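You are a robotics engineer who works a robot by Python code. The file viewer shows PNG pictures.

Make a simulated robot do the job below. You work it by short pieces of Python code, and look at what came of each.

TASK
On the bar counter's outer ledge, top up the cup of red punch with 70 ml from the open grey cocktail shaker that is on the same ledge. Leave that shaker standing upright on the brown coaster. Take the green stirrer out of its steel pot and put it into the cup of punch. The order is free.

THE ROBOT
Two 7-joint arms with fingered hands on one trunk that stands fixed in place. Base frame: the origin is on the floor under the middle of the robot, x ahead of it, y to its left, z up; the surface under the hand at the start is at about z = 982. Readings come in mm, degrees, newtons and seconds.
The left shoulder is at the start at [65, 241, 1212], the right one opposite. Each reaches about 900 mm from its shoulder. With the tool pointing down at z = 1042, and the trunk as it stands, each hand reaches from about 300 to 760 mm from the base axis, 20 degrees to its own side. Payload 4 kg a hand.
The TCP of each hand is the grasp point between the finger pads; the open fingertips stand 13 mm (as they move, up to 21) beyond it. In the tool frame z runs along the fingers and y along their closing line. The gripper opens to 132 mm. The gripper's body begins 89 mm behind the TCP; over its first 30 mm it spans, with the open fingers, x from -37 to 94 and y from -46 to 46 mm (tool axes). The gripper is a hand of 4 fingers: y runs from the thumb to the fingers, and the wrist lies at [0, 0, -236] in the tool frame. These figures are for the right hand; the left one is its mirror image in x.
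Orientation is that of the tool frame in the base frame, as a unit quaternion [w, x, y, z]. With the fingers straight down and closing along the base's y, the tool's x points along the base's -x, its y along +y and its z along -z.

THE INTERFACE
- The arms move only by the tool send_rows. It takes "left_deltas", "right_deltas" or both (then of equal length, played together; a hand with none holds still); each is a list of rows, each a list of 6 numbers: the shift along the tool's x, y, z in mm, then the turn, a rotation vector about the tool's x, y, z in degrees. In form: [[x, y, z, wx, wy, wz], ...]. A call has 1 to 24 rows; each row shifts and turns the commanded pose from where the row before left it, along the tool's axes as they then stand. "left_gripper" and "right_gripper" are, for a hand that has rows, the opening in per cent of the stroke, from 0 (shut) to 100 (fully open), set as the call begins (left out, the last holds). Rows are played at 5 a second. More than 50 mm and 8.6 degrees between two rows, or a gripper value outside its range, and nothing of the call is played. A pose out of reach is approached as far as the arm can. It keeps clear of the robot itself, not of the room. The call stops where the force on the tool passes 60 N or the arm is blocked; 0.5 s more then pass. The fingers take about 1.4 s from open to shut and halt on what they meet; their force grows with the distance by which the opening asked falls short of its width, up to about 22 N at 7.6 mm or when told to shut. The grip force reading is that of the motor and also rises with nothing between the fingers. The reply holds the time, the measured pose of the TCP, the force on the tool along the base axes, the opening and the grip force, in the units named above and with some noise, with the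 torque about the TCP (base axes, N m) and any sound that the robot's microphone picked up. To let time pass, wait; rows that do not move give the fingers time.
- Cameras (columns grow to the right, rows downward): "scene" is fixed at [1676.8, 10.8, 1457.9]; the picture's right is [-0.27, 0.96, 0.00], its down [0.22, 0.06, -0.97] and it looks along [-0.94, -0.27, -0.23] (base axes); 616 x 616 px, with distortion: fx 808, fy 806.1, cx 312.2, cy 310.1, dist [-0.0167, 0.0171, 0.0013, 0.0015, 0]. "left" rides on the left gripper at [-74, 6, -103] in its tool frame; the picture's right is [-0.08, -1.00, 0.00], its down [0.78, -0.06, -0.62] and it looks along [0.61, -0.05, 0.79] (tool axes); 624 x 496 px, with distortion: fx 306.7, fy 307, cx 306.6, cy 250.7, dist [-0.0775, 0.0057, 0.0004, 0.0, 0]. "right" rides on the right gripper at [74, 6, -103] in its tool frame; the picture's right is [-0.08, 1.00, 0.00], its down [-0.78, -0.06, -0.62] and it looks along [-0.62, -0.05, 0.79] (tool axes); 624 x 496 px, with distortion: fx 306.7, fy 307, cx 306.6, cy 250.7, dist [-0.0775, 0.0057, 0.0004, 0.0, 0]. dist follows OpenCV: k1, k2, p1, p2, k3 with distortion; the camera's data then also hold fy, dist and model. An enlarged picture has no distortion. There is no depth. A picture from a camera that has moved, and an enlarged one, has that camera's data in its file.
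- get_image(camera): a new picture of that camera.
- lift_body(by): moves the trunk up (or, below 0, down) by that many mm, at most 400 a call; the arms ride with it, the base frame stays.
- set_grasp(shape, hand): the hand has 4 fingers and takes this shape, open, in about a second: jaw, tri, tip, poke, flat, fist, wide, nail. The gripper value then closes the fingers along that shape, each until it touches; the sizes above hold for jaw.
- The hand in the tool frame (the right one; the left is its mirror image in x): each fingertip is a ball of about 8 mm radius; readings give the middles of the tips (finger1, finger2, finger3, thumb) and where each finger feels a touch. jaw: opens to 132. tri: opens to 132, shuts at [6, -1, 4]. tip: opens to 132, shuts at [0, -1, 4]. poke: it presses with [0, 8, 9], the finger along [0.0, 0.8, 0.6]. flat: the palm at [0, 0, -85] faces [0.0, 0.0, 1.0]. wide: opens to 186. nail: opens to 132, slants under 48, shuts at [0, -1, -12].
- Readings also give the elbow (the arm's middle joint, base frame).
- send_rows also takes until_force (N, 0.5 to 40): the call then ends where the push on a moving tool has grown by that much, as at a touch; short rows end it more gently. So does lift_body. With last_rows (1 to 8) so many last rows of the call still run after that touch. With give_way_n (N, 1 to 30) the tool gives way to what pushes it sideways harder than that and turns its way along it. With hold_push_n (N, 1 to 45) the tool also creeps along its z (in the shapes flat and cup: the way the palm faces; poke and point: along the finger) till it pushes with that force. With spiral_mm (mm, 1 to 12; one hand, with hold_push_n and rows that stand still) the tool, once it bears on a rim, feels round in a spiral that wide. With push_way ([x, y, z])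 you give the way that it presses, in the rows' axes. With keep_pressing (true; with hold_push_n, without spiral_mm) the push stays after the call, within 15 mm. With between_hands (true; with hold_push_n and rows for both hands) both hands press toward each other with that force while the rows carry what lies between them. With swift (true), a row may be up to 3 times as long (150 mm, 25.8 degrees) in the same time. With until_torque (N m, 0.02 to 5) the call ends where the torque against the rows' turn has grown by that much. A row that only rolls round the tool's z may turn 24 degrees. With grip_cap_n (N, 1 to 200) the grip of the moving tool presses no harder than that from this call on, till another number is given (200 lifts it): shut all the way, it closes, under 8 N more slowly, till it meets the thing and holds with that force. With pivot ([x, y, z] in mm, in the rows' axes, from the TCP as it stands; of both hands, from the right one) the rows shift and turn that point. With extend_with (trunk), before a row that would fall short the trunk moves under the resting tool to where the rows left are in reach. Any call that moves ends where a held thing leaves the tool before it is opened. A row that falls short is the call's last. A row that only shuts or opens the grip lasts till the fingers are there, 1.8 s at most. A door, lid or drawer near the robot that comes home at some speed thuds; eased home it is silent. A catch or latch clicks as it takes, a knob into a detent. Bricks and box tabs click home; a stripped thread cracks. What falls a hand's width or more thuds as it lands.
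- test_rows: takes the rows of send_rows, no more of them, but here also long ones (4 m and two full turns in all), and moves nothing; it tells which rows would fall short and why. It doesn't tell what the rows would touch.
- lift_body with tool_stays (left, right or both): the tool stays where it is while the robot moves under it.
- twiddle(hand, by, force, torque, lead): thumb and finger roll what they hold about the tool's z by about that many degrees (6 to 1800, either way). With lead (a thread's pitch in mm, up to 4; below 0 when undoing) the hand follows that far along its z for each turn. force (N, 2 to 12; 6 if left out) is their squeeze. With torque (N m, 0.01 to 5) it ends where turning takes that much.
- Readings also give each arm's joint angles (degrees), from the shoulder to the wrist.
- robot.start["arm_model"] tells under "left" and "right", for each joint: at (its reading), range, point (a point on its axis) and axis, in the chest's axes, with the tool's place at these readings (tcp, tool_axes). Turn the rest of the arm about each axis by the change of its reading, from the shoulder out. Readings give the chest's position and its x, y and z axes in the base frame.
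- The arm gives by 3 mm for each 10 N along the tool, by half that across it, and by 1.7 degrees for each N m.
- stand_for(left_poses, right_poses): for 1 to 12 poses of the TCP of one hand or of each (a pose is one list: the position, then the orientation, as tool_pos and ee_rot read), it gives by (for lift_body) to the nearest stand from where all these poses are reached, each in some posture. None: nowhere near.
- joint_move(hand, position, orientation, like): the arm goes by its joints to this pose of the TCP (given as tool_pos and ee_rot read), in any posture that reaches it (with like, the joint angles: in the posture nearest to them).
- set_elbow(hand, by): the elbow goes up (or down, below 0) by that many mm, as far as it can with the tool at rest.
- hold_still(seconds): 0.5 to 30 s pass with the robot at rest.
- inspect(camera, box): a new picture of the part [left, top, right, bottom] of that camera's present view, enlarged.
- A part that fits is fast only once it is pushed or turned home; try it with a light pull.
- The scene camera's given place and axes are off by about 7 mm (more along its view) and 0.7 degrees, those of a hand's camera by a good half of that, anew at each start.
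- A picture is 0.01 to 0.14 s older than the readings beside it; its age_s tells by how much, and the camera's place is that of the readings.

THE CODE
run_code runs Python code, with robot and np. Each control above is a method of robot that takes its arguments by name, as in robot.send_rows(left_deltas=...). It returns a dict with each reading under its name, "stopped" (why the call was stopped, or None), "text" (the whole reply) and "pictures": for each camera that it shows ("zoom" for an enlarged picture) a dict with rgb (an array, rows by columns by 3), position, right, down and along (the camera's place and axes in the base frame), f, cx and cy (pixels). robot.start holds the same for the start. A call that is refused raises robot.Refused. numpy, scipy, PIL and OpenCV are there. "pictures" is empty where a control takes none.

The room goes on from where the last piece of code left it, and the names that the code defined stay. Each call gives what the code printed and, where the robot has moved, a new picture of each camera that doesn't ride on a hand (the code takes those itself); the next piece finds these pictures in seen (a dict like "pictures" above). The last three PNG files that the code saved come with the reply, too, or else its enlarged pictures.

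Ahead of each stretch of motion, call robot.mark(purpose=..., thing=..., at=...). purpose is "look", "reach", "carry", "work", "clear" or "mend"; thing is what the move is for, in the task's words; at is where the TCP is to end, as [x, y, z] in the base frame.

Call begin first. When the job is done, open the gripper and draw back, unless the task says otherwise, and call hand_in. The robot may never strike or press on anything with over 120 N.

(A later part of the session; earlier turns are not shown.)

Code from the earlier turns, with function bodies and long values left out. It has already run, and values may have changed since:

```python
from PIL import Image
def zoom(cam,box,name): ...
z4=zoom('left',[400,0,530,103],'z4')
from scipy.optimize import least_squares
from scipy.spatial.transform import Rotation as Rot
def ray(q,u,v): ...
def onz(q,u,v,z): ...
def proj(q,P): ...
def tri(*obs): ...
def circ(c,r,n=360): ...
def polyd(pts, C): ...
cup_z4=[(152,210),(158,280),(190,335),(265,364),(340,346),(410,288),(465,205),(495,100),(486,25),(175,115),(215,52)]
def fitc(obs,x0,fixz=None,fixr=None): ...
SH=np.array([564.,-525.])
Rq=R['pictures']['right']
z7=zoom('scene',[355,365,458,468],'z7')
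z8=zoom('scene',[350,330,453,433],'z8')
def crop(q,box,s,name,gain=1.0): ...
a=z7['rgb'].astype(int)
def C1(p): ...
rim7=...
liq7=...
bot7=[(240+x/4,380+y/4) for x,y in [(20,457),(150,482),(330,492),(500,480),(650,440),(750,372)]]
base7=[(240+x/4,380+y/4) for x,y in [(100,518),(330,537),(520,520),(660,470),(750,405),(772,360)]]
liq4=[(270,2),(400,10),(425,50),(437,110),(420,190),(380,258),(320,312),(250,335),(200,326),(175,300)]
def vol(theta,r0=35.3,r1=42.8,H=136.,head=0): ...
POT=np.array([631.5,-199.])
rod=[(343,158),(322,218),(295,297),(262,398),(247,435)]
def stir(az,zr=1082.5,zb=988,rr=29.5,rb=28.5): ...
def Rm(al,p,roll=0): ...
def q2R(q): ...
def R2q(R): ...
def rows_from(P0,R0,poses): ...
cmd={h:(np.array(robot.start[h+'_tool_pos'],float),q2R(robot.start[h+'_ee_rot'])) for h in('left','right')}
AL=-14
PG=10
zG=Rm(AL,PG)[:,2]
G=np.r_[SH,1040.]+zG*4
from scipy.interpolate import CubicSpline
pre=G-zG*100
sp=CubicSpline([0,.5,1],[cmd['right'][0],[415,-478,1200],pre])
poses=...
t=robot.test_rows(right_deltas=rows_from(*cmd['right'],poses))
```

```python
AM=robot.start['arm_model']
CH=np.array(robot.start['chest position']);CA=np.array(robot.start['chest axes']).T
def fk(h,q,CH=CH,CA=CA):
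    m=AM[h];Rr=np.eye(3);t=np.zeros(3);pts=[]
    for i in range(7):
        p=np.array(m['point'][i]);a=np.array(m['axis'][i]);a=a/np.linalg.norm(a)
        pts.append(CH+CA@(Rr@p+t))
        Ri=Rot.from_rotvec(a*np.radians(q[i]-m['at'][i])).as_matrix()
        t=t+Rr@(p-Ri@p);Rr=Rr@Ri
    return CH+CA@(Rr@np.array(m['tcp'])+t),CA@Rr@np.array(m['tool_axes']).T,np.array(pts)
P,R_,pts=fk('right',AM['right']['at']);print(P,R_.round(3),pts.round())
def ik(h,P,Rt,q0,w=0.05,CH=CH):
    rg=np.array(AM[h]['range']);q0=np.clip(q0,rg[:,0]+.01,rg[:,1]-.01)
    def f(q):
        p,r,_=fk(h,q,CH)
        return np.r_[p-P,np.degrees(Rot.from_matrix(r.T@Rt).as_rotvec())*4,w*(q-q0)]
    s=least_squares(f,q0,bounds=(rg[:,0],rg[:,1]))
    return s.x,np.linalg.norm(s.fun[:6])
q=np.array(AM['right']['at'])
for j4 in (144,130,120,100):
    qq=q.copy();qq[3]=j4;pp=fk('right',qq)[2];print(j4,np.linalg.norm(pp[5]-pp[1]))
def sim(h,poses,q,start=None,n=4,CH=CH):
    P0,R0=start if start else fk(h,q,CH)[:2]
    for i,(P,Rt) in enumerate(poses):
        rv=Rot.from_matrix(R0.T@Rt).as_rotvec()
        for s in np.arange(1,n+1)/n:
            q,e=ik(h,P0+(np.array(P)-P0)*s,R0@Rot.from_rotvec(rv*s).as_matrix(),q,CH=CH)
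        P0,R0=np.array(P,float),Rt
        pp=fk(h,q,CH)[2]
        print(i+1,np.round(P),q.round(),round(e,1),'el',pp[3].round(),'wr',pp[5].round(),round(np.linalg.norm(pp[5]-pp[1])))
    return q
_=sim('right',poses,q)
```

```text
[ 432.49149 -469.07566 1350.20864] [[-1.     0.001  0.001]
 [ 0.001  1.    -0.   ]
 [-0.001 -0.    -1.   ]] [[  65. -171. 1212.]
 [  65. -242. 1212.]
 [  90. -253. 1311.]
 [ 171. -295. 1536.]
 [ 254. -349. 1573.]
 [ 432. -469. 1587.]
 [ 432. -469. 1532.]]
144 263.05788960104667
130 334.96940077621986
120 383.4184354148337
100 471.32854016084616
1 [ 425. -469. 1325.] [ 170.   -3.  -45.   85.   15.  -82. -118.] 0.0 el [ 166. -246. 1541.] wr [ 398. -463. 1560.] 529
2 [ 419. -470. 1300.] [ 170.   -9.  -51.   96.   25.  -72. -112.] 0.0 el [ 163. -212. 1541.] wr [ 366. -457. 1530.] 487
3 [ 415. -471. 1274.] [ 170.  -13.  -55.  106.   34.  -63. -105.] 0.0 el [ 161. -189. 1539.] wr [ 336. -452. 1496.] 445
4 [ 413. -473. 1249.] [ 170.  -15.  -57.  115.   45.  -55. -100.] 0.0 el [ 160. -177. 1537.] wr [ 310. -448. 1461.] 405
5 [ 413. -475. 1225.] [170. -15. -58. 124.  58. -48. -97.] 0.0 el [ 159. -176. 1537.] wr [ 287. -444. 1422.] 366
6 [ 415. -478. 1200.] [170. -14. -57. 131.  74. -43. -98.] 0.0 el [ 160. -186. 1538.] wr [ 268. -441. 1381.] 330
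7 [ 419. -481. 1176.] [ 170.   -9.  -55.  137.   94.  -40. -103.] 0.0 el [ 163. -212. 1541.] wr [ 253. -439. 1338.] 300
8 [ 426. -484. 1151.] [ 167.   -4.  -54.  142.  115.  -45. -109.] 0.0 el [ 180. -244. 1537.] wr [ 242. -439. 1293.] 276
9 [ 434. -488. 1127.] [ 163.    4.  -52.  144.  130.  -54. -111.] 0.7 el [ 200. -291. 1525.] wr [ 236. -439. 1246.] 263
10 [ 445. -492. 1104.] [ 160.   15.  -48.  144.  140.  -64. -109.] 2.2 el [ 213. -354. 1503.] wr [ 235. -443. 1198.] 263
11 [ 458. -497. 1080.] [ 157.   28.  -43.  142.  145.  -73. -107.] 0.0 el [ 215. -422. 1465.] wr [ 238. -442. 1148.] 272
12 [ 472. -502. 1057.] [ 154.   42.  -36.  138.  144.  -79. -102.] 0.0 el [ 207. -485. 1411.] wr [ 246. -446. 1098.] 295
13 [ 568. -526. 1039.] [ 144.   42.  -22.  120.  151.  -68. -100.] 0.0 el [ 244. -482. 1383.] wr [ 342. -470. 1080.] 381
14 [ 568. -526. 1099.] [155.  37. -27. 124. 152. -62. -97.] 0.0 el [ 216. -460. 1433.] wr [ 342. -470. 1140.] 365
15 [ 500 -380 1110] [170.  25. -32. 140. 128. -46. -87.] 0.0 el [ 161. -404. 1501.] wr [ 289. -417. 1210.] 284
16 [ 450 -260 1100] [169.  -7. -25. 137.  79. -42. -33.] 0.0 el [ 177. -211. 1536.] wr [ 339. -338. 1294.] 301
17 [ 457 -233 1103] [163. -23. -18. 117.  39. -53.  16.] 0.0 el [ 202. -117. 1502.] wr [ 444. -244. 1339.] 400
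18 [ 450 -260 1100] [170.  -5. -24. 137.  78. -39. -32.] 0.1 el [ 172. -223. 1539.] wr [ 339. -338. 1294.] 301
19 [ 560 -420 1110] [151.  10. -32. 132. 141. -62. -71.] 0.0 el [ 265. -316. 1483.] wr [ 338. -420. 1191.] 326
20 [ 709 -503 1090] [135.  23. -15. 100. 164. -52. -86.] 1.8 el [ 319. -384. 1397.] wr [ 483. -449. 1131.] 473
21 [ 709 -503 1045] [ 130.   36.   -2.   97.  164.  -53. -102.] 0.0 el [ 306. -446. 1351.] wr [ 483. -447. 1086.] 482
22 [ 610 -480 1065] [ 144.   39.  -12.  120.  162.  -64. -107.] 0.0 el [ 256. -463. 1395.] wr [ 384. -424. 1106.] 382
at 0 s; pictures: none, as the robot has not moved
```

```python
AL=0;PG=10
RG=Rm(AL,PG);zG=RG[:,2]
G=np.r_[SH,1040.]+zG*4
pre=G-zG*105
sp=CubicSpline([0,.5,1],[cmd['right'][0],[422,-510,1195],pre])
ss=np.linspace(0,1,25)[1:]
app=[(sp(0.5*s+0.5*(3*s*s-2*s**3)),Rm(AL,90+(PG-90)*s,-180*(1-s))) for s in ss]
rows=rows_from(*cmd['right'],app)
print(np.abs(np.linalg.norm(np.array(rows)[:,3:],axis=1)).max(),np.linalg.norm(np.array(rows)[:,:3],axis=1).max())
# obstacle cloud
eh=np.array([np.cos(np.radians(76)),np.sin(np.radians(76)),0]);et=np.array([-eh[1],eh[0],0]);ul=eh*np.cos(np.radians(64))+np.array([0,0,1])*np.sin(np.radians(64))
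hp=np.r_[SH,1124]+eh*49
lid=np.array([hp+ul*(49+r*np.cos(t))+et*r*np.sin(t) for r in (20,46) for t in np.linspace(0,6.28,30)]+[hp+ul*115])
body=np.vstack([circ([*SH,z],36.5+(z-982)/140*7.5,30) for z in np.linspace(982,1122,12)])
obs=np.vstack([lid,body])
hand=np.array([[x,s*y,z] for x in(-23,0,23) for s in(1,-1) for y,z in((75,5),(73,-20),(63,-50),(45,-72),(30,-95)) if s==1 or x==0]+[[x,y,z] for x in(-37,0,40,94) for y in(-40,0,40) for z in(-95,-119)])
def clear(P,R_,obs,hand=hand):
    W=np.array(P)+hand@R_.T;return np.min(np.linalg.norm(W[:,None]-obs[None],axis=2))
print([round(clear(*p,obs)) for p in app+[(G,RG)]])
key=[app[i] for i in range(1,24,2)]+[(G,RG),(G+[0,0,60],RG),([515,-400,1115],Rm(18,PG+15)),([455,-270,1105],Rm(33,PG+45)),([453,-224,1103],Rm(35,PG+76)),([455,-270,1105],Rm(33,PG+45)),([580,-430,1110],Rm(10,PG+10)),([709,-503,1090],RG),([709,-503,1045],RG),([610,-503,1065],RG)]
t=robot.test_rows(right_deltas=rows_from(*cmd['right'],key));print(t['text'])
print(robot.test_rows(right_deltas=rows)['text'])
_=sim('right',key,np.array(AM['right']['at']))
```

```text
8.20641457601777 15.780593549036604
[170, 159, 149, 140, 133, 125, 120, 113, 106, 99, 95, 94, 95, 99, 90, 81, 74, 66, 62, 61, 63, 68, 72, 76, 33]
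right hand would fall short: row 17, 18 (row 17: the arm would meet the robot's body; short by 34.0 mm and 24.0 degrees; another posture of the arm reaches the last pose; with extend_with the robot looks for a place from which the rows are in reach)
right fingertips at the last pose, as now bent (base frame): [[620.0, -576.0, 1087.0], [616.0, -576.0, 1065.0], [612.0, -576.0, 1042.0], [614.0, -427.0, 1065.0]]
every row is in reach
right fingertips at the last pose, as now bent (base frame): [[474.0, -598.0, 1079.0], [470.0, -598.0, 1057.0], [466.0, -598.0, 1034.0], [469.0, -449.0, 1057.0]]
1 [ 429. -474. 1334.] [ 170.   -0.  -44.   81.   14.  -85. -118.] 0.0 el [ 166. -262. 1541.] wr [ 402. -474. 1568.] 542
2 [ 425. -481. 1311.] [ 170.   -4.  -51.   90.   24.  -76. -112.] 0.0 el [ 164. -239. 1542.] wr [ 371. -481. 1541.] 509
3 [ 422. -489. 1285.] [ 170.   -7.  -55.   99.   33.  -68. -107.] 0.0 el [ 162. -228. 1542.] wr [ 341. -489. 1507.] 473
4 [ 420. -496. 1256.] [ 170.   -7.  -58.  108.   43.  -61. -103.] 0.0 el [ 161. -228. 1543.] wr [ 314. -496. 1467.] 438
5 [ 420. -504. 1226.] [ 170.   -5.  -59.  115.   54.  -54. -101.] 0.0 el [ 160. -239. 1543.] wr [ 290. -504. 1423.] 404
6 [ 422. -510. 1195.] [ 170.   -1.  -59.  122.   67.  -49. -102.] 0.0 el [ 160. -262. 1543.] wr [ 270. -510. 1376.] 375
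7 [ 426. -515. 1165.] [ 170.    5.  -59.  127.   81.  -47. -104.] 0.0 el [ 159. -297. 1539.] wr [ 254. -515. 1327.] 352
8 [ 433. -519. 1137.] [ 170.   13.  -57.  130.   95.  -47. -108.] 0.0 el [ 158. -343. 1528.] wr [ 243. -519. 1278.] 336
9 [ 441. -522. 1111.] [ 170.   22.  -56.  131.  106.  -50. -109.] 0.0 el [ 155. -392. 1509.] wr [ 236. -522. 1229.] 328
10 [ 449. -524. 1089.] [ 170.   32.  -54.  131.  113.  -55. -108.] 0.0 el [ 149. -443. 1479.] wr [ 232. -524. 1183.] 329
11 [ 458. -525. 1071.] [ 170.   42.  -53.  130.  116.  -59. -103.] 0.0 el [ 139. -489. 1441.] wr [ 231. -525. 1139.] 336
12 [ 465. -525. 1058.] [170.  51. -51. 128. 116. -64. -95.] 0.0 el [ 130. -524. 1400.] wr [ 232. -525. 1099.] 347
13 [ 568. -525. 1039.] [ 156.   58.  -26.  114.  125.  -52. -100.] 0.0 el [ 169. -540. 1351.] wr [ 335. -525. 1080.] 412
14 [ 568. -525. 1099.] [166.  50. -31. 117. 126. -48. -94.] 0.0 el [ 153. -517. 1401.] wr [ 335. -525. 1140.] 397
15 [ 515 -400 1115] [170.  29. -35. 130. 107. -43. -73.] 0.0 el [ 157. -423. 1490.] wr [ 311. -466. 1215.] 333
16 [ 455 -270 1105] [170.  -6. -25. 136.  77. -40. -30.] 0.0 el [ 173. -219. 1538.] wr [ 341. -344. 1299.] 306
17 [ 453 -224 1103] [165. -23. -15. 118.  38. -52.  23.] 0.0 el [ 195. -116. 1505.] wr [ 439. -233. 1339.] 395
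18 [ 455 -270 1105] [170.  -5. -25. 136.  77. -39. -29.] 0.0 el [ 172. -222. 1539.] wr [ 341. -344. 1299.] 307
19 [ 580 -430 1110] [154.  21. -32. 122. 124. -56. -70.] 0.0 el [ 244. -379. 1473.] wr [ 361. -469. 1191.] 373
20 [ 709 -503 1090] [134.  26. -20.  94. 140. -55. -70.] 0.0 el [ 316. -401. 1387.] wr [ 476. -503. 1131.] 493
21 [ 709 -503 1045] [127.  27. -18.  92. 142. -58. -72.] 0.0 el [ 333. -407. 1353.] wr [ 476. -503. 1086.] 503
22 [ 610 -503 1065] [139.  29. -28. 112. 137. -69. -78.] 0.0 el [ 291. -421. 1401.] wr [ 377. -503. 1106.] 420
at 0 s; pictures: scene
```

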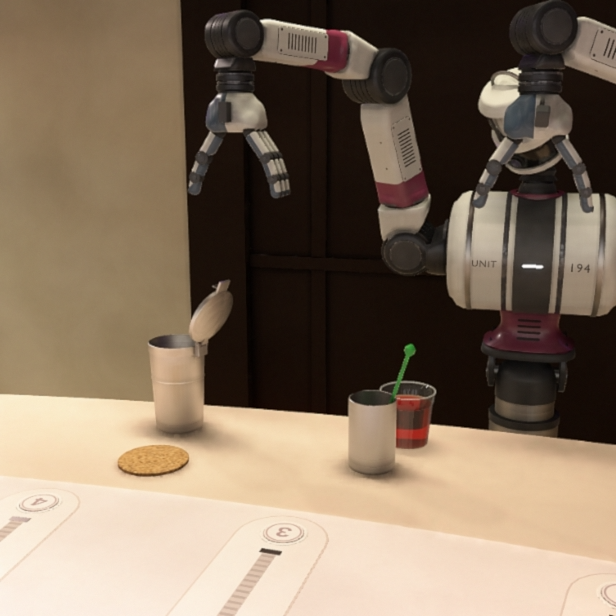

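```python
def family(h,P,Rt,CH=CH,N=60,seed=0):
    rng=np.random.default_rng(seed);rg=np.array(AM[h]['range']);out=[]
    for i in range(N):
        q0=rng.uniform(rg[:,0],rg[:,1])
        q,e=ik(h,np.array(P,float),Rt,q0,w=0.01,CH=CH)
        if e<0.5:
            pp=fk(h,q,CH)[2];out.append((q,pp[3],np.min(np.minimum(q-rg[:,0],rg[:,1]-q))))
    out.sort(key=lambda o:(np.sign(o[0][5]),o[1][2]))
    last=None
    for q,el,m in out:
        if last is None or np.abs(q-last).max()>12:
            print(q.round(),el.round(),round(m));last=q
for nm,(P,Rt) in (('grasp',(G,RG)),('pour',([453,-224,1103],Rm(35,PG+74))),('mid',([455,-270,1105],Rm(33,PG+45)))):
    print(nm);family('right',P,Rt)
```

```text
grasp
[  68.  -11.  -90.  114. -164. -103.    3.] [ 375. -210. 1064.] 0
[ 149.  113.   27.  114. -164.  -15.  144.] [  20. -564. 1097.] 0
[ -66.   80. -131.  114.  146.  -18. -154.] [  39. -584. 1181.] 0
[ 104.   99.   57.  114.  143.  -19. -149.] [  43. -585. 1191.] 21
[  86.   97.   73.  114.  138.  -21. -142.] [  49. -586. 1205.] 26
[  49.   97.  106.  114.  133.  -25. -133.] [  60. -586. 1228.] 30
[  36.   98.  118.  114.  131.  -26. -130.] [  66. -586. 1238.] 29
[ 102.   -1.  -59.  114.  164. -103.  -36.] [ 407. -264. 1248.] 0
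[  15.  101.  136.  114.  128.  -30. -124.] [  78. -583. 1259.] 11
[  -1.  105.  147.  114.  126.  -35. -117.] [  96. -578. 1284.] 0
[ 159.   61.  -26.  114.  125.  -49. -102.] [ 156. -548. 1342.] 11
[128.  22. -38. 114. 140. -85. -68.] [ 336. -388. 1368.] 24
[  40.   -5. -114.  114.   37.   89. -150.] [ 282. -242.  944.] 18
[170. 136.  28. 114.  54.  33. -93.] [  37. -491.  975.] 0
[162. 126.  26. 114.  46.  23. -77.] [  22. -528. 1025.] 8
[  63.  -10.  -94.  114.   20.  101. -172.] [ 363. -210. 1041.] 0
[151. 115.  26. 114.  23.  16. -44.] [  19. -559. 1086.] 19
[ 78. -10. -80. 114.   7. 105. 172.] [ 396. -215. 1118.] 0
[135. 105.  33. 114. -15.  15.   2.] [  28. -578. 1144.] 30
[127. 102.  39. 114. -25.  16.  14.] [  33. -581. 1161.] 30
[ 93.  98.  67. 114. -40.  20.  35.] [  47. -586. 1200.] 30
[ 40.  98. 114. 114. -49.  26.  49.] [  64. -586. 1235.] 30
[ 24.  99. 129. 114. -51.  28.  54.] [  72. -585. 1249.] 18
[ -1. 105. 147. 114. -54.  35.  63.] [  96. -578. 1284.] 0
[170.  70. -28. 114. -55.  39.  69.] [ 115. -570. 1306.] 0
[121.  14. -44. 114. -34.  92. 121.] [ 366. -347. 1343.] 23
[156.  58. -26. 114. -55.  51.  80.] [ 167. -541. 1350.] 14
[128.  22. -38. 114. -40.  85. 112.] [ 335. -389. 1368.] 30
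[140.  37. -31. 114. -49.  71.  98.] [ 266. -463. 1385.] 30
pour
[  81.   48.  129.  119.  -87. -115.  123.] [ 309. -483. 1176.] 0
[107.  55.  97. 119. -78. -97. 120.] [ 279. -507. 1266.] 18
[118.  55.  84. 119. -74. -90. 119.] [ 267. -507. 1299.] 25
[130.  54.  69. 119. -70. -83. 116.] [ 254. -502. 1337.] 25
[ -49.  127. -112.  119.  -70.  -82.  116.] [ 253. -501. 1340.] 17
[155.  39.  35. 119. -54. -61. 104.] [ 217. -447. 1444.] 15
[ -24.  142. -147.  119.  -52.  -60.  103.] [ 215. -441. 1450.] 0
[158.  37.  31. 119. -51. -59. 102.] [ 213. -435. 1456.] 12
[164.  26.  20. 119. -38. -50.  91.] [ 198. -385. 1496.] 6
[165. -23. -16. 119.  40. -51.  20.] [ 192. -116. 1506.] 0
[166.  20.  15. 119. -28. -46.  82.] [ 192. -350. 1514.] 4
[168.  -5.  -3. 119.  13. -42.  44.] [ 183. -214. 1534.] 2
[168.   4.   3. 119.  -1. -41.  58.] [ 184. -262. 1535.] 2
[ 81.  48. 129. 119.  93. 115. -57.] [ 309. -483. 1176.] 0
[ 96.  54. 110. 119.  99. 103. -59.] [ 291. -502. 1231.] 12
[110.  55.  93. 119. 103.  95. -60.] [ 276. -508. 1275.] 20
[120.  55.  81. 119. 106.  89. -62.] [ 265. -507. 1305.] 25
[134.  53.  64. 119. 112.  80. -65.] [ 249. -498. 1351.] 25
[146.  47.  48. 119. 118.  71. -69.] [ 233. -479. 1397.] 24
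[159.  35.  29. 119. 131.  57. -80.] [ 210. -427. 1464.] 11
[ 165.  -23.  -16.  119. -140.   51. -160.] [ 192. -116. 1506.] 0
[ 167.   16.   12.  119.  157.   44. -102.] [ 189. -332. 1521.] 3
[ 167.  -16.  -10.  119. -149.   47. -152.] [ 187. -153. 1521.] 3
[ 168.   -6.   -4.  119. -164.   43. -138.] [ 184. -206. 1533.] 0
mid
[ 58.  77. 147. 136. -92. -79. 113.] [ 155. -573. 1180.] 0
[ 83.  82. 120. 136. -90. -72. 113.] [ 143. -578. 1213.] 8
[ 96.  82. 106. 136. -90. -70. 113.] [ 140. -578. 1223.] 8
[115.  83.  86. 136. -89. -67. 113.] [ 135. -579. 1237.] 8
[129.  82.  71. 136. -88. -65. 113.] [ 132. -578. 1247.] 8
[ -34.   99. -127.  136.  -87.  -62.  113.] [ 128. -577. 1263.] 8
[159.  79.  38. 136. -86. -59. 112.] [ 123. -575. 1281.] 8
[ -17.  103. -147.  136.  -85.  -57.  112.] [ 121. -573. 1290.] 0
[170.  74.  25. 136. -84. -53. 112.] [ 117. -569. 1308.] 0
[159. -23. -38. 136.  87. -61. -33.] [ 221. -125. 1496.] 0
[166. -12. -29. 136.  81. -48. -32.] [ 190. -183. 1528.] 4
[ 58.  77. 147. 136.  88.  79. -67.] [ 155. -573. 1180.] 0
[ 72.  80. 131. 136.  89.  74. -67.] [ 147. -577. 1202.] 8
[ 90.  82. 112. 136.  90.  71. -67.] [ 141. -578. 1219.] 8
[110.  83.  91. 136.  91.  68. -67.] [ 136. -579. 1234.] 8
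[163.  77.  34. 136.  95.  57. -68.] [ 121. -574. 1288.] 7
[159. -23. -38. 136. -93.  61. 147.] [ 221. -125. 1496.] 0
[ 170.   -5.  -25.  136. -103.   39.  151.] [ 172. -222. 1539.] 0
at 0 s; pictures: none, as the robot has not moved
```

```python
CUP=np.array([538.,-165.5])
LIP_T=RG.T@(np.r_[SH+[43.5,0],1122.]-G)   # lip in the tool frame
print(LIP_T)
def pourpose(beta,tilt,along=-14,z=1083,lat=0):
    e=np.array([np.cos(np.radians(beta)),np.sin(np.radians(beta))]);n=np.array([-e[1],e[0]])
    R_=Rm(beta,PG+tilt);return np.r_[CUP+e*along+n*lat,z]-R_@LIP_T,R_
for beta in (35,45,55,65,75):
    m1=(np.array([535,-420,1110.]),Rm(beta*.45,PG+15))
    mid=pourpose(beta*.9,45,-50,1120)
    key=[app[i] for i in range(2,24,3)]+[(G,RG),(G+[0,0,50],RG),m1,mid,pourpose(beta,62,-18,1092),pourpose(beta,78),pourpose(beta,60,-18,1092),mid,m1,([709,-503,1090],RG),([709,-503,1045],RG),([610,-503,1065],RG)]
    t=robot.test_rows(right_deltas=rows_from(*cmd['right'],key));print(beta,mid[0].round(),t['text'].split('\n')[0])
    if beta==65: sim('right',key,np.array(AM['right']['at']))
# joint path to the elbow-out posture
q0=np.array(AM['right']['at'])
for like in ([110,98,55,125,-30,18,25],[150,75,0,125,-50,40,60]):
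    q1,e=ik('right',pre,RG,np.array(like,float));print(q1.round(),e)
    for s in np.linspace(0,1,11):
        P,R_,pp=fk('right',q0+(q1-q0)*s);print(P.round(),pp[3].round(),round(clear(P,R_,obs)))
```

```text
[88.30793148  0.         24.59998669]
35 [ 422. -237. 1089.] right hand would fall short: row 12, 13, 14, 15, 16 (row 12: joint 4 at its end (1 is at the shoulder); short by 22.0 mm and 3.0 degrees; another posture of the arm reaches the last pose; with extend_with the robot looks for a place from which the rows are in reach)
45 [ 434. -254. 1089.] right hand would fall short: row 14 (row 14: the arm would meet the robot's body; short by 18.0 mm and 16.0 degrees; another posture of the arm reaches the last pose; with extend_with the robot looks for a place from which the rows are in reach)
55 [ 449. -269. 1089.] right hand would fall short: row 14 (row 14: the arm would meet the robot's body; short by 12.0 mm and 11.0 degrees; another posture of the arm reaches the last pose; with extend_with the robot looks for a place from which the rows are in reach)
65 [ 467. -282. 1089.] right hand would fall short: row 14 (row 14: the arm would meet the robot's body; short by 8.0 mm and 8.0 degrees; another posture of the arm reaches the last pose; with extend_with the robot looks for a place from which the rows are in reach)
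1 [ 427. -477. 1323.] [ 170.   -3.  -47.   86.   19.  -80. -115.] 0.0 el [ 165. -249. 1542.] wr [ 386. -478. 1556.] 526
2 [ 422. -489. 1285.] [ 170.   -7.  -55.   99.   33.  -68. -107.] 0.0 el [ 162. -228. 1542.] wr [ 341. -489. 1507.] 473
3 [ 420. -500. 1241.] [ 170.   -6.  -58.  112.   48.  -57. -102.] 0.0 el [ 161. -232. 1543.] wr [ 301. -500. 1446.] 421
4 [ 422. -510. 1195.] [ 170.   -1.  -59.  122.   67.  -49. -102.] 0.0 el [ 160. -262. 1543.] wr [ 270. -510. 1376.] 375
5 [ 429. -517. 1151.] [ 170.    9.  -58.  128.   89.  -46. -106.] 0.0 el [ 159. -319. 1535.] wr [ 248. -517. 1303.] 343
6 [ 441. -522. 1111.] [ 170.   22.  -56.  131.  106.  -50. -109.] 0.0 el [ 156. -392. 1509.] wr [ 236. -522. 1229.] 328
7 [ 454. -524. 1079.] [ 170.   37.  -53.  131.  115.  -57. -106.] 0.0 el [ 145. -467. 1461.] wr [ 232. -524. 1160.] 331
8 [ 465. -525. 1058.] [170.  51. -51. 128. 116. -64. -95.] 0.0 el [ 130. -524. 1400.] wr [ 232. -525. 1099.] 347
9 [ 568. -525. 1039.] [ 156.   58.  -26.  114.  125.  -52. -100.] 0.0 el [ 169. -540. 1351.] wr [ 335. -525. 1080.] 412
10 [ 568. -525. 1089.] [164.  52. -31. 117. 126. -49. -95.] 0.0 el [ 156. -521. 1393.] wr [ 335. -525. 1130.] 399
11 [ 535. -420. 1110.] [166.  35. -34. 117.  82. -46. -58.] 0.0 el [ 169. -453. 1463.] wr [ 348. -525. 1210.] 400
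12 [ 467. -282. 1089.] [161.   4. -27. 122.  59. -51. -40.] 0.0 el [ 219. -277. 1518.] wr [ 396. -397. 1283.] 372
13 [ 492. -265. 1088.] [155. -12. -26. 113.  50. -56. -26.] 0.0 el [ 248. -183. 1498.] wr [ 461. -331. 1313.] 418
14 [ 494. -259. 1105.] [154. -23. -25. 106.  39. -60. -11.] 0.0 el [ 245. -120. 1480.] wr [ 491. -266. 1341.] 445
15 [ 492. -265. 1085.] [157.  -7. -22. 113.  48. -52. -25.] 0.0 el [ 243. -211. 1505.] wr [ 458. -338. 1307.] 415
16 [ 467. -282. 1089.] [163.   7. -25. 122.  55. -47. -37.] 0.0 el [ 209. -297. 1520.] wr [ 396. -397. 1283.] 372
17 [ 535. -420. 1110.] [169.  39. -33. 117.  79. -41. -56.] 0.0 el [ 152. -470. 1455.] wr [ 348. -525. 1210.] 400
18 [ 709 -503 1090] [138.  39.  -8.  94. 136. -45. -85.] 0.0 el [ 274. -463. 1374.] wr [ 476. -503. 1131.] 493
19 [ 709 -503 1045] [130.  40.  -6.  92. 137. -49. -86.] 0.0 el [ 292. -466. 1343.] wr [ 476. -503. 1086.] 503
20 [ 610 -503 1065] [147.  44. -21. 112. 133. -57. -91.] 0.0 el [ 232. -486. 1389.] wr [ 377. -503. 1106.] 420
75 [ 486. -292. 1089.] right hand would fall short: row 14 (row 14: the arm would meet the robot's body; short by 4.0 mm and 4.0 degrees; another posture of the arm reaches the last pose; with extend_with the robot looks for a place from which the rows are in reach)
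[100. 119.  64. 128. -33.  12.  20.] 0.028313625581090785
[ 432. -469. 1350.] [ 171. -295. 1536.] 181
[ 473. -471. 1229.] [ 206. -356. 1505.] 67
[ 493. -447. 1119.] [ 230. -413. 1462.] 14
[ 498. -407. 1031.] [ 239. -464. 1410.] 12
[ 499. -362.  971.] [ 232. -508. 1355.] 45
[ 502. -327.  941.] [ 209. -543. 1300.] 70
[ 509. -314.  935.] [ 170. -568. 1251.] 74
[ 518. -329.  948.] [ 119. -583. 1211.] 74
[ 519. -376.  973.] [  57. -586. 1185.] 41
[ 504. -445. 1009.] [  -8. -577. 1175.] 2
[ 465. -525. 1058.] [ -74. -556. 1181.] 76
[170.  51. -51. 128. -64.  64.  85.] 0.07526174180660386
[ 432. -469. 1350.] [ 171. -295. 1536.] 181
[ 440. -543. 1303.] [ 169. -322. 1531.] 125
[ 443. -608. 1257.] [ 166. -349. 1524.] 125
[ 443. -659. 1213.] [ 163. -375. 1514.] 99
[ 446. -693. 1170.] [ 160. -400. 1503.] 109
[ 452. -708. 1129.] [ 156. -424. 1490.] 93
[ 460. -702. 1093.] [ 151. -447. 1475.] 77
[ 469. -676. 1063.] [ 146. -468. 1459.] 74
[ 475. -634. 1045.] [ 141. -488. 1441.] 78
[ 475. -581. 1043.] [ 136. -507. 1421.] 52
[ 465. -525. 1058.] [ 130. -524. 1400.] 76
at 0 s; pictures: scene
```

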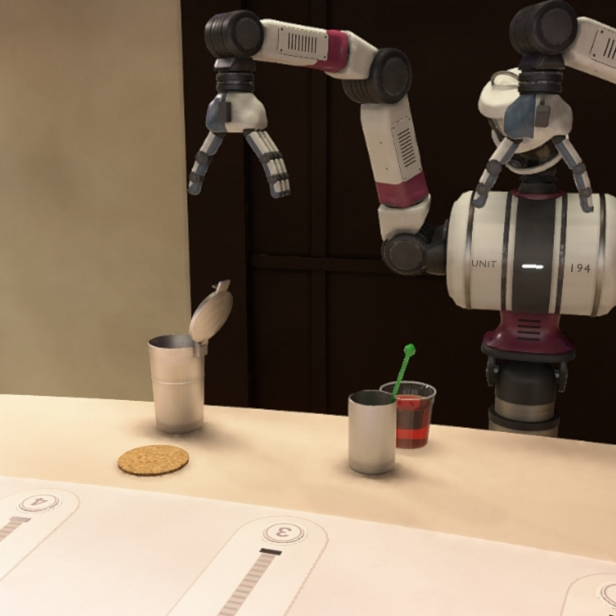

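```python
def testkey(beta,left=None,tmax=78):
    m1=(np.array([535,-420,1110.]),Rm(beta*.45,PG+15))
    mid=pourpose(beta*.9,45,-50,1120)
    key=[app[i] for i in range(2,24,3)]+[(G,RG),(G+[0,0,50],RG),m1,mid,pourpose(beta,62,-18,1092)]+[pourpose(beta,t) for t in np.linspace(66,tmax,5)]
    kw={}
    if left is not None:
        kw['left_deltas']=[left]+[[0]*6]*(len(key)-1)
    t=robot.test_rows(right_deltas=rows_from(*cmd['right'],key),**kw);print(beta,left,t['text'].split('\n')[0:2] if left else t['text'].split('\n')[0])
for b in (55,65,75,85): testkey(b)
for b in (55,65): testkey(b,[0,200,0,0,0,0])
```

```text
55 None right hand would fall short: row 15 (row 15: the arm would meet the robot's body; short by 4.0 mm and 3.0 degrees; another posture of the arm reaches the last pose; with extend_with the robot looks for a place from which the rows are in reach)
65 None every row is in reach
75 None right hand would fall short: row 18 (row 18: the arm would meet the robot's body; short by 4.0 mm and 2.0 degrees; another posture of the arm reaches the last pose; with extend_with the robot looks for a place from which the rows are in reach)
85 None every row is in reach
55 [0, 200, 0, 0, 0, 0] ["right hand would fall short: row 15 (row 15: the arm would meet the robot's body; short by 4.0 mm and 3.0 degrees; another posture of the arm reaches the last pose; with extend_with the robot looks for a place from which the rows are in reach)", 'left fingertips at the last pose, as now bent (base frame): [[483.0, 270.0, 1338.0], [460.0, 270.0, 1338.0], [437.0, 270.0, 1338.0], [460.0, 120.0, 1339.0]]']
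65 [0, 200, 0, 0, 0, 0] ["right hand would fall short: row 16 (row 16: the arm would meet the robot's body; short by 4.0 mm and 2.0 degrees; another posture of the arm reaches the last pose; with extend_with the robot looks for a place from which the rows are in reach)", 'left fingertips at the last pose, as now bent (base frame): [[483.0, 270.0, 1338.0], [460.0, 270.0, 1338.0], [437.0, 270.0, 1338.0], [460.0, 120.0, 1339.0]]']
at 0 s; pictures: scene
```

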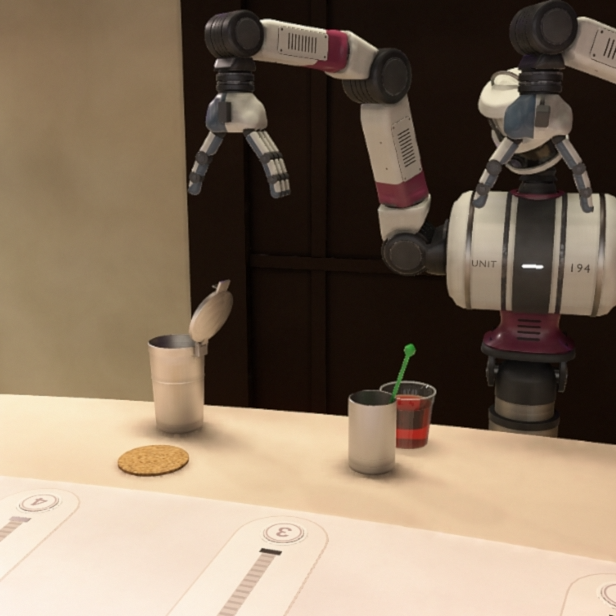

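```python
last={}
def brief(r,hs=('right',)):
    print('t',r['t'],'stopped',r['stopped'])
    for h in hs:
        if h+'_tool_pos' in r:
            Rr=q2R(r[h+'_ee_rot'])
            print(h,r[h+'_tool_pos'],'err',(np.array(r[h+'_tool_pos'])-cmd[h][0]).round(1),np.degrees(Rot.from_matrix(Rr@cmd[h][1].T).as_rotvec()).round(2),'F',r[h+'_wrist_force'],'M',r[h+'_moment'],'open',r[h+'_opening'],r[h+'_gripper_force'],'q',r[h+'_joint angles'],'el',r[h+'_elbow'])
def go(h,poses,grip=None,show=True,**kw):
    global last
    rows=rows_from(*cmd[h],poses)
    a={h+'_deltas':rows}
    if grip is not None:a[h+'_gripper']=grip
    r=robot.send_rows(**a,**kw)
    if r['stopped'] is None: cmd[h]=(np.array(poses[-1][0],float),poses[-1][1])
    else: cmd[h]=(np.array(r[h+'_tool_pos'],float),q2R(r[h+'_ee_rot']))
    last=r
    if show:brief(r,(h,))
    return r
def pic(cam,name):
    q=robot.get_image(camera=cam)['pictures'][cam];Image.fromarray(q['rgb']).save(name+'.png');return q
robot.mark(purpose='reach',thing='grey cocktail shaker',at=G.tolist())
r=go('right',app);print(r['text'])
R1=pic('right','r1')
```

```text
t 5.3 stopped None
right [464.2, -523.1, 1057.0] err [-0.3  1.9 -0.5] [-0.01 -0.43 -0.16] F [-0.1, 0.7, -0.2] M [0.0, 0.05, 0.04] open 131.9 0.3 q [152.9, 40.9, -48.0, 127.5, 120.0, -78.6, -87.2] el [205.3, -485.2, 1413.4]
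t: 5.3
left_tool_pos: [459.5, -4.1, 1342.7]
left_ee_rot: [0.0, 0.001, 1.0, 0.0]
left_wrist_force: [0.1, -0.6, -0.9]
left_moment: [-0.04, -0.05, 0.01]
left_opening: 131.9
left_gripper_force: 0.0
left_shape: jaw
left_fingertips: [[-23.1, 74.5, 4.6], [0.4, 74.4, 5.0], [23.4, 73.9, 5.2], [0.0, -76.6, 3.6]]
left_joint angles: [142.0, 5.7, 79.7, 64.0, 136.2, 106.7, -29.2]
left_elbow: [296.5, 244.6, 1466.6]
right_tool_pos: [464.2, -523.1, 1057.0]
right_ee_rot: [0.001, 0.764, -0.001, 0.646]
right_wrist_force: [-0.1, 0.7, -0.2]
right_moment: [0.0, 0.05, 0.04]
right_opening: 131.9
right_gripper_force: 0.3
right_shape: jaw
right_fingertips: [[23.2, 73.7, 4.2], [-0.1, 74.2, 4.4], [-23.5, 74.1, 5.2], [0.2, -74.9, 4.1]]
right_joint angles: [152.9, 40.9, -48.0, 127.5, 120.0, -78.6, -87.2]
right_elbow: [205.3, -485.2, 1413.4]
right joints allow a turn about the tool's z of: [260.0, -110.0]
trunk travel left (down, up): [-225.0, 126.0]
chest position: [45.6, -0.8, 1212.9]
chest axes: [[0.9983, 0.0, -0.0591], [0.0, 1.0, -0.0002], [0.0591, 0.0002, 0.9983]]
at 5 s; pictures: scene, r1.png
```

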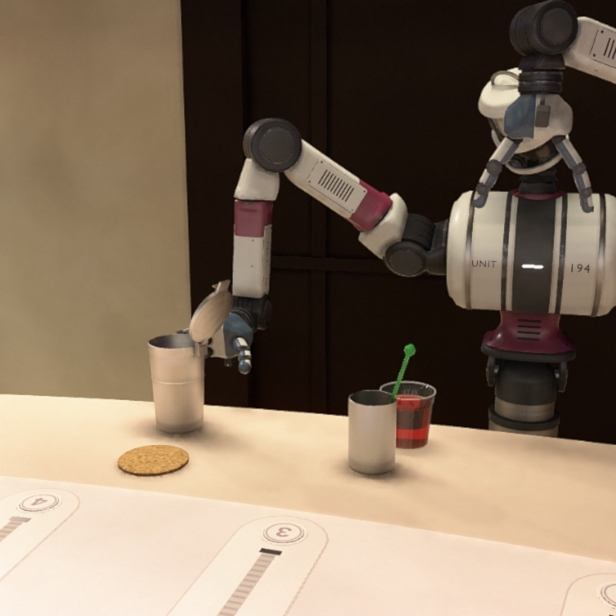

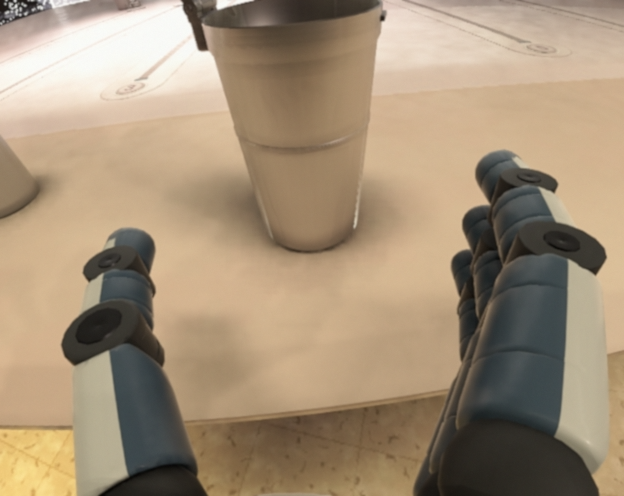

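```python
za=zoom('right',[170,0,480,260],'za')
def overlay(q,curves,name):
    im=q['rgb'].copy()
    for C in curves:
        for u,v in proj(q,C):
            if 0<=u<im.shape[1]-1 and 0<=v<im.shape[0]-1: im[int(round(v)),int(round(u))]=(0,255,255)
    Image.fromarray(im).save(name+'.png')
overlay(za,[circ([*SH,982],36.5,120),circ([*SH,1121.7],43.8,120),circ([*SH,1065],41.5,120)],'zao')
print(fitc([(R1,[(273,241),(290,249),(310,252),(335,246),(352,234)])],[564,-525,982,36],fixz=982))
print(fitc([(R1,[(273,241),(290,249),(310,252),(335,246),(352,234)])],[564,-525,982,36],fixz=982,fixr=36.5))
print(fitc([(R1,[(202,20),(230,27),(280,26),(330,19),(370,10)])],[564,-525,1121.7,43],fixz=1121.7))
print(fitc([(R1,[(38,188),(30,202),(15,212),(2,217)])],[631,-198,982,33],fixz=982,fixr=33))
```

```text
za (497, 624, 3) {'position': array([ 375.3, -529.3, 1148.3]), 'right': array([-0.0138, -0.9969, -0.0772]), 'down': array([-0.7408,  0.0621, -0.6689]), 'along': array([ 0.6716,  0.048 , -0.7393]), 'f': 538.0, 'cx': 275.0, 'cy': 479.8, 'age_s': 0.024}
(array([ 564.1, -522.4,  982. ,   38.9]), np.float64(0.2))
(array([ 561.1, -522.5,  982. ,   36.5]), np.float64(0.5))
(array([ 573.4, -521.6, 1121.7,   46.7]), np.float64(0.22))
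(array([ 628.1, -191.9,  982. ,   33. ]), np.float64(0.87))
at 5 s; pictures: za.png, zao.png
```

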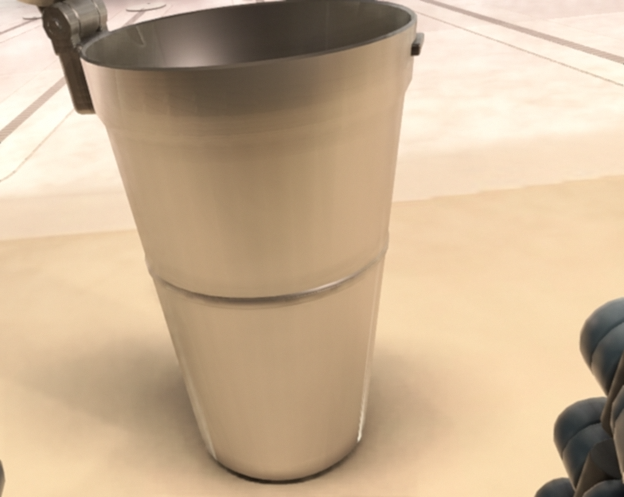

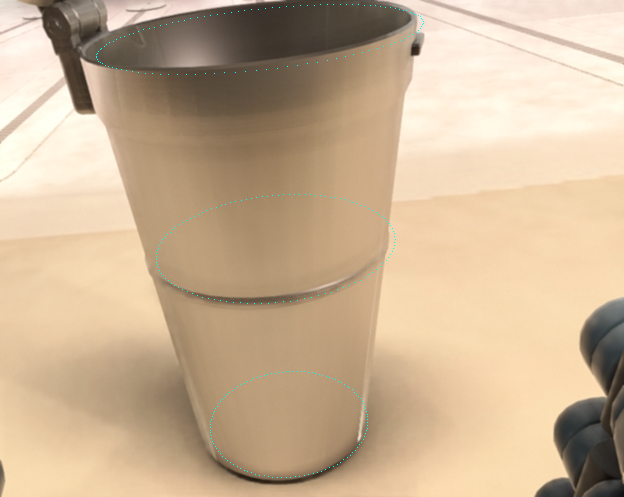

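```python
SH=np.array([563.,-523.5])
G=np.r_[SH,1040.]+zG*4
def ease(n): s=np.arange(1,n+1)/n; return 3*s*s-2*s**3
def line(h,P,R_=None,n=6):
    P0,R0=cmd[h];R_=R0 if R_ is None else R_
    rv=Rot.from_matrix(R0.T@R_).as_rotvec()
    return [(P0+(np.array(P)-P0)*s,R0@Rot.from_rotvec(rv*s).as_matrix()) for s in ease(n)]
r=go('right',line('right',G,RG,8),grip=88,until_force=None) if False else go('right',line('right',G,RG,8),grip=88)
R2=pic('right','r2')
if r['stopped'] is None and np.linalg.norm(r['right_wrist_force'])<3:
    r=go('right',[cmd['right']],grip=0);print(r['text'])
    R3=pic('right','r3')
    zb=zoom('scene',[120,270,320,470],'zb')
```

```text
t 7.5 stopped None
right [567.7, -522.9, 1041.3] err [0.8 0.6 2. ] [-0.09 -0.18 -0.07] F [-0.3, 0.0, 0.2] M [0.02, -0.03, 0.0] open 114.4 0.1 q [142.6, 41.2, -29.2, 113.9, 129.6, -67.8, -85.8] el [248.0, -477.5, 1382.8]
t 10.2 stopped None
right [567.4, -523.5, 1040.3] err [0.5 0.  1. ] [-0.16 -0.18  0.01] F [0.2, 0.2, 0.0] M [-0.04, 0.01, 0.01] open 69.8 22.2 q [142.6, 41.1, -29.1, 114.0, 129.8, -67.9, -86.0] el [247.4, -479.5, 1383.3]
t: 10.2
left_tool_pos: [459.5, -4.2, 1342.6]
left_ee_rot: [0.0, 0.001, 1.0, 0.0]
left_wrist_force: [1.2, -0.1, -0.4]
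left_mean force: [-0.01, -0.05, -0.07]
left_moment: [0.01, 0.01, 0.03]
left_opening: 131.9
left_gripper_force: 0.0
left_shape: jaw
left_fingertips: [[-23.1, 74.5, 4.6], [0.4, 74.4, 5.0], [23.4, 73.9, 5.2], [0.0, -76.6, 3.6]]
left_joint angles: [141.9, 5.7, 79.6, 64.1, 136.2, 106.5, -29.2]
left_elbow: [295.7, 248.7, 1465.6]
right_tool_pos: [567.4, -523.5, 1040.3]
right_ee_rot: [0.001, 0.765, 0.001, 0.644]
right_wrist_force: [0.2, 0.2, 0.0]
right_mean force: [0.07, -0.01, -0.16]
right_moment: [-0.04, 0.01, 0.01]
right_opening: 69.8
right_gripper_force: 22.2
right_shape: jaw
right_fingertips: [[22.3, 43.6, 5.7], [0.3, 43.6, 4.5], [-22.8, 44.1, 4.4], [0.0, -44.0, 3.2]]
right_touch: [[22.9, 39.2, 4.9], [-0.4, 38.7, 4.6], [-22.8, 38.2, 3.9], [0.2, -38.7, -3.9]]
right_joint angles: [142.6, 41.1, -29.1, 114.0, 129.8, -67.9, -86.0]
right_elbow: [247.4, -479.5, 1383.3]
right joints allow a turn about the tool's z of: [280.0, -130.0]
trunk travel left (down, up): [-225.0, 126.0]
chest position: [45.3, -0.1, 1214.5]
chest axes: [[0.9983, 0.0, -0.058], [0.0, 1.0, -0.0001], [0.058, 0.0001, 0.9983]]
zb (616, 616, 3) {'position': array([1676.8,   10.8, 1457.9]), 'right': array([-0.2732,  0.962 ,  0.    ]), 'down': array([ 0.2203,  0.0626, -0.9734]), 'along': array([-0.9364, -0.2659, -0.2291]), 'f': 2479.1, 'cx': 591.5, 'cy': 123.6, 'age_s': 0.027}
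at 10 s; pictures: scene, r2.png, r3.png, zb.png
```

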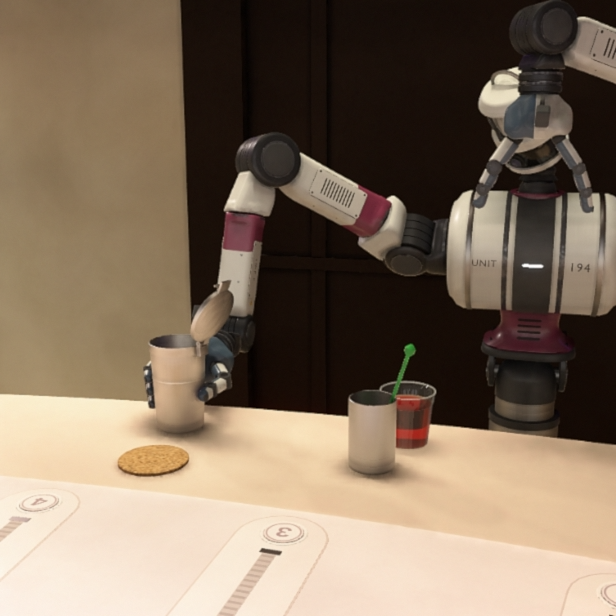

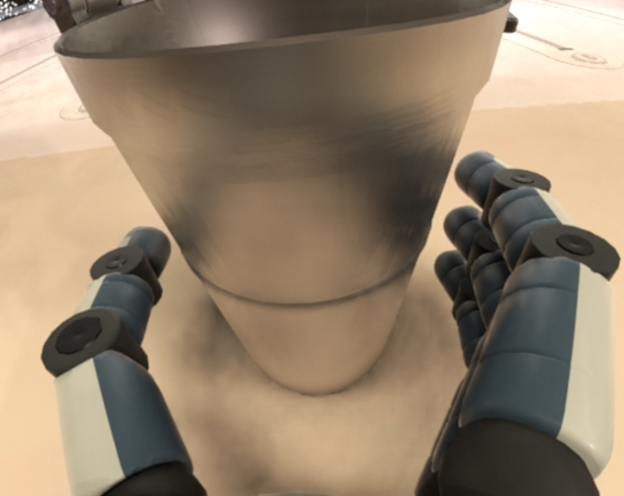

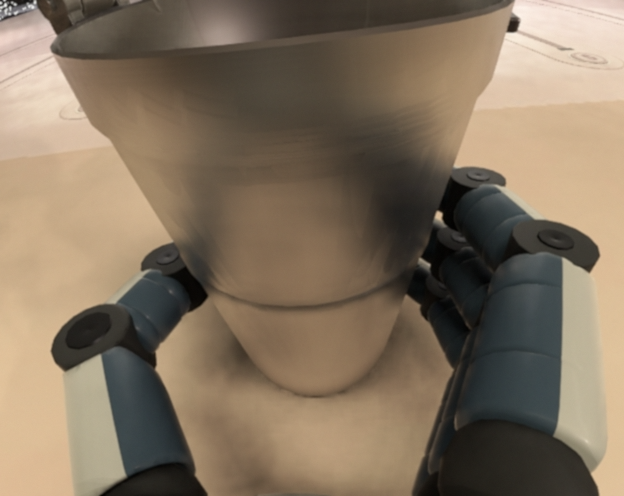

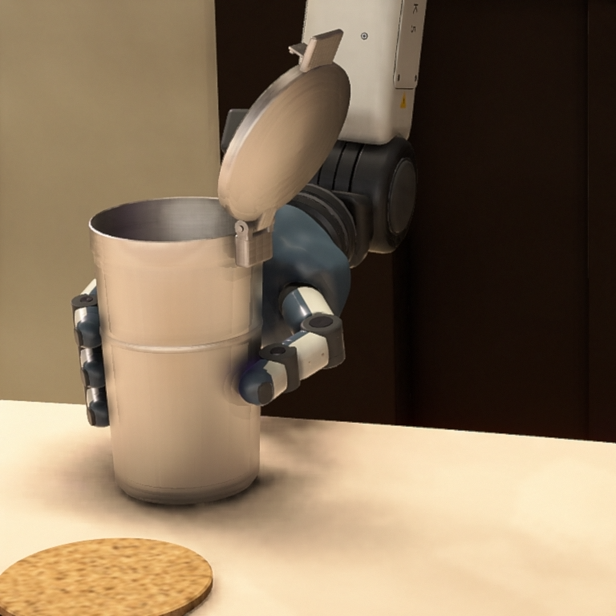

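```python
from scipy.interpolate import PchipInterpolator
Gm=np.array(last['right_tool_pos']);RGm=q2R(last['right_ee_rot'])
SHm=np.array([563.,-523.])
LIP_T=RGm.T@(np.r_[SHm+[44,0],1121.7]-Gm);print(LIP_T)
AX_T=RGm.T@np.array([0,0,1.]);BASE_T=RGm.T@(np.r_[SHm,982]-Gm)
held=np.vstack([(obs-Gm)@RGm,hand*[1,.7,1]])
cupc=np.vstack([circ([*CUP,z],33+(z-982)/86*8.5,40) for z in np.linspace(982,1068,8)])
potc=np.vstack([circ([*POT,z],33,40) for z in np.linspace(982,1083,8)])
o,dd=ray(z8,357,122)
knobs=[o+dd*(x-o[0])/dd[0] for x in (585,600,620,650,680)]
stc=np.vstack([np.linspace([625,-170,1083],k,8) for k in knobs]);print(np.round(knobs))
BETA=65
def pose5(v): return np.array(v[:3]),Rm(v[3],PG+v[4])
pp=pourpose(BETA,52,-32,1108)
K=np.array([[*cmd['right'][0],0,0],[*(cmd['right'][0]+[-2,4,30]),2,0],[530,-430,1095,36,16],[492,-330,1092,60,38],[*pp[0],BETA,52]])
print(K.round())
spl=PchipInterpolator([0,.12,.5,.8,1],K)
u=np.arange(1,25)/24;u=0.35*u+0.65*(3*u*u-2*u**3)
carry=[pose5(spl(s)) for s in u]
rows=np.array(rows_from(*cmd['right'],carry));print(np.linalg.norm(rows[:,:3],axis=1).round(),np.linalg.norm(rows[:,3:],axis=1).round(1))
for nm,ob in (('cup',cupc),('pot',potc),('stir',stc)):
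    print(nm,[round(clear(*p,ob,held)) for p in carry[12:]+[pourpose(BETA,60,-20,1094),pourpose(BETA,66,-14,1086),pourpose(BETA,75,-14,1082)]])
print('minz',[round((p[0]+held@p[1].T)[:,2].min()) for p in carry])
print(robot.test_rows(right_deltas=rows.tolist())['text'].split('\n')[0])
key=carry[1::2]+[pourpose(BETA,t,-14,1085) for t in (58,62,65,68,70,72,74,76,78,80)]
print(robot.test_rows(right_deltas=rows_from(*cmd['right'],key))['text'].split('\n')[0])
_=sim('right',key,np.array(last['right_joint angles']),n=2)
```

```text
[86.96087615 -0.26102076 25.14175584]
[[ 585. -156. 1141.]
 [ 600. -154. 1146.]
 [ 620. -151. 1152.]
 [ 650. -146. 1160.]
 [ 680. -142. 1169.]]
[[ 567. -524. 1039.    0.    0.]
 [ 565. -520. 1069.    2.    0.]
 [ 530. -430. 1095.   36.   16.]
 [ 492. -330. 1092.   60.   38.]
 [ 487. -275. 1089.   65.   52.]]
[ 5.  7.  8.  8.  6.  8. 10. 13. 15. 17. 18. 17. 18. 20. 21. 20. 17. 15.
 13. 11. 10.  8.  6.  5.] [0.1 0.3 0.5 0.8 1.2 2.5 3.9 5.1 6.1 6.6 6.6 6.  6.  6.4 6.4 5.9 5.  4.
 3.4 3.  2.6 2.1 1.7 1.2]
cup [161, 139, 118, 101, 88, 75, 63, 52, 43, 36, 31, 27, 14, 9, 9]
pot [147, 134, 124, 113, 100, 89, 81, 74, 69, 65, 62, 60, 47, 40, 38]
stir [161, 137, 116, 101, 93, 87, 85, 86, 84, 78, 73, 70, 61, 56, 53]
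minz [986, 993, 1002, 1009, 1014, 1018, 1022, 1025, 1028, 1029, 1030, 1030, 1029, 1028, 1027, 1026, 1026, 1026, 1026, 1026, 1026, 1027, 1027, 1027]
every row is in reach
right hand would fall short: row 17 (row 17: the arm would meet the robot's body; short by 3.0 mm and 2.0 degrees; another posture of the arm reaches the last pose; with extend_with the robot looks for a place from which the rows are in reach)
1 [ 567. -523. 1052.] [145.  40. -31. 115. 129. -67. -85.] 0.0 el [ 243. -474. 1394.] wr [ 334. -524. 1093.] 407
2 [ 565. -520. 1067.] [148.  39. -33. 116. 127. -66. -83.] 0.0 el [ 237. -469. 1406.] wr [ 333. -527. 1108.] 404
3 [ 562. -512. 1077.] [150.  37. -35. 116. 122. -66. -79.] 0.0 el [ 232. -464. 1416.] wr [ 331. -533. 1121.] 404
4 [ 554. -492. 1086.] [151.  34. -38. 114. 110. -65. -72.] 0.0 el [ 230. -451. 1431.] wr [ 331. -546. 1144.] 409
5 [ 542. -462. 1092.] [152.  30. -41. 112.  96. -66. -63.] 0.0 el [ 237. -429. 1445.] wr [ 341. -556. 1172.] 420
6 [ 530. -430. 1095.] [151.  24. -41. 110.  85. -69. -57.] 0.0 el [ 249. -402. 1456.] wr [ 358. -555. 1199.] 428
7 [ 515. -395. 1094.] [150.  18. -41. 110.  77. -71. -54.] 0.0 el [ 261. -368. 1467.] wr [ 377. -537. 1224.] 430
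8 [ 499. -358. 1093.] [150.  10. -41. 111.  70. -71. -52.] 0.0 el [ 270. -322. 1478.] wr [ 398. -503. 1250.] 424
9 [ 492. -327. 1092.] [150.   2. -39. 113.  67. -69. -50.] 0.0 el [ 273. -275. 1485.] wr [ 415. -462. 1270.] 417
10 [ 489. -303. 1091.] [150.  -4. -37. 114.  66. -68. -47.] 0.0 el [ 273. -235. 1487.] wr [ 427. -425. 1283.] 412
11 [ 488. -286. 1090.] [151.  -9. -36. 115.  65. -67. -44.] 0.0 el [ 271. -203. 1486.] wr [ 435. -395. 1293.] 409
12 [ 487. -275. 1089.] [151. -13. -35. 115.  65. -66. -42.] 0.0 el [ 268. -183. 1484.] wr [ 440. -375. 1298.] 407
13 [ 494. -260. 1076.] [149. -19. -34. 114.  64. -64. -37.] 0.0 el [ 273. -149. 1470.] wr [ 457. -340. 1295.] 412
14 [ 494. -260. 1082.] [149. -22. -35. 113.  62. -65. -34.] 0.0 el [ 269. -131. 1466.] wr [ 463. -327. 1307.] 418
15 [ 494. -260. 1087.] [150. -23. -34. 112.  59. -64. -30.] 0.0 el [ 265. -124. 1467.] wr [ 468. -316. 1315.] 422
16 [ 494. -260. 1092.] [151. -23. -32. 110.  54. -63. -26.] 0.0 el [ 258. -123. 1471.] wr [ 473. -305. 1323.] 427
17 [ 494. -260. 1095.] [152. -23. -31. 110.  51. -62. -23.] 0.0 el [ 255. -122. 1474.] wr [ 477. -297. 1327.] 431
18 [ 494. -260. 1098.] [153. -23. -29. 109.  48. -61. -19.] 0.0 el [ 251. -122. 1476.] wr [ 480. -289. 1332.] 435
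19 [ 495. -259. 1101.] [154. -23. -28. 108.  45. -61. -16.] 0.0 el [ 248. -121. 1478.] wr [ 484. -281. 1336.] 439
20 [ 495. -259. 1104.] [154. -23. -27. 107.  42. -60. -13.] 0.0 el [ 246. -121. 1479.] wr [ 488. -273. 1340.] 443
21 [ 495. -258. 1107.] [155. -23. -25. 106.  39. -60. -10.] 0.0 el [ 244. -120. 1480.] wr [ 492. -265. 1343.] 447
22 [ 496. -257. 1110.] [155. -23. -24. 105.  36. -60.  -7.] 0.0 el [ 242. -120. 1481.] wr [ 496. -257. 1346.] 451
at 10 s; pictures: scene
```

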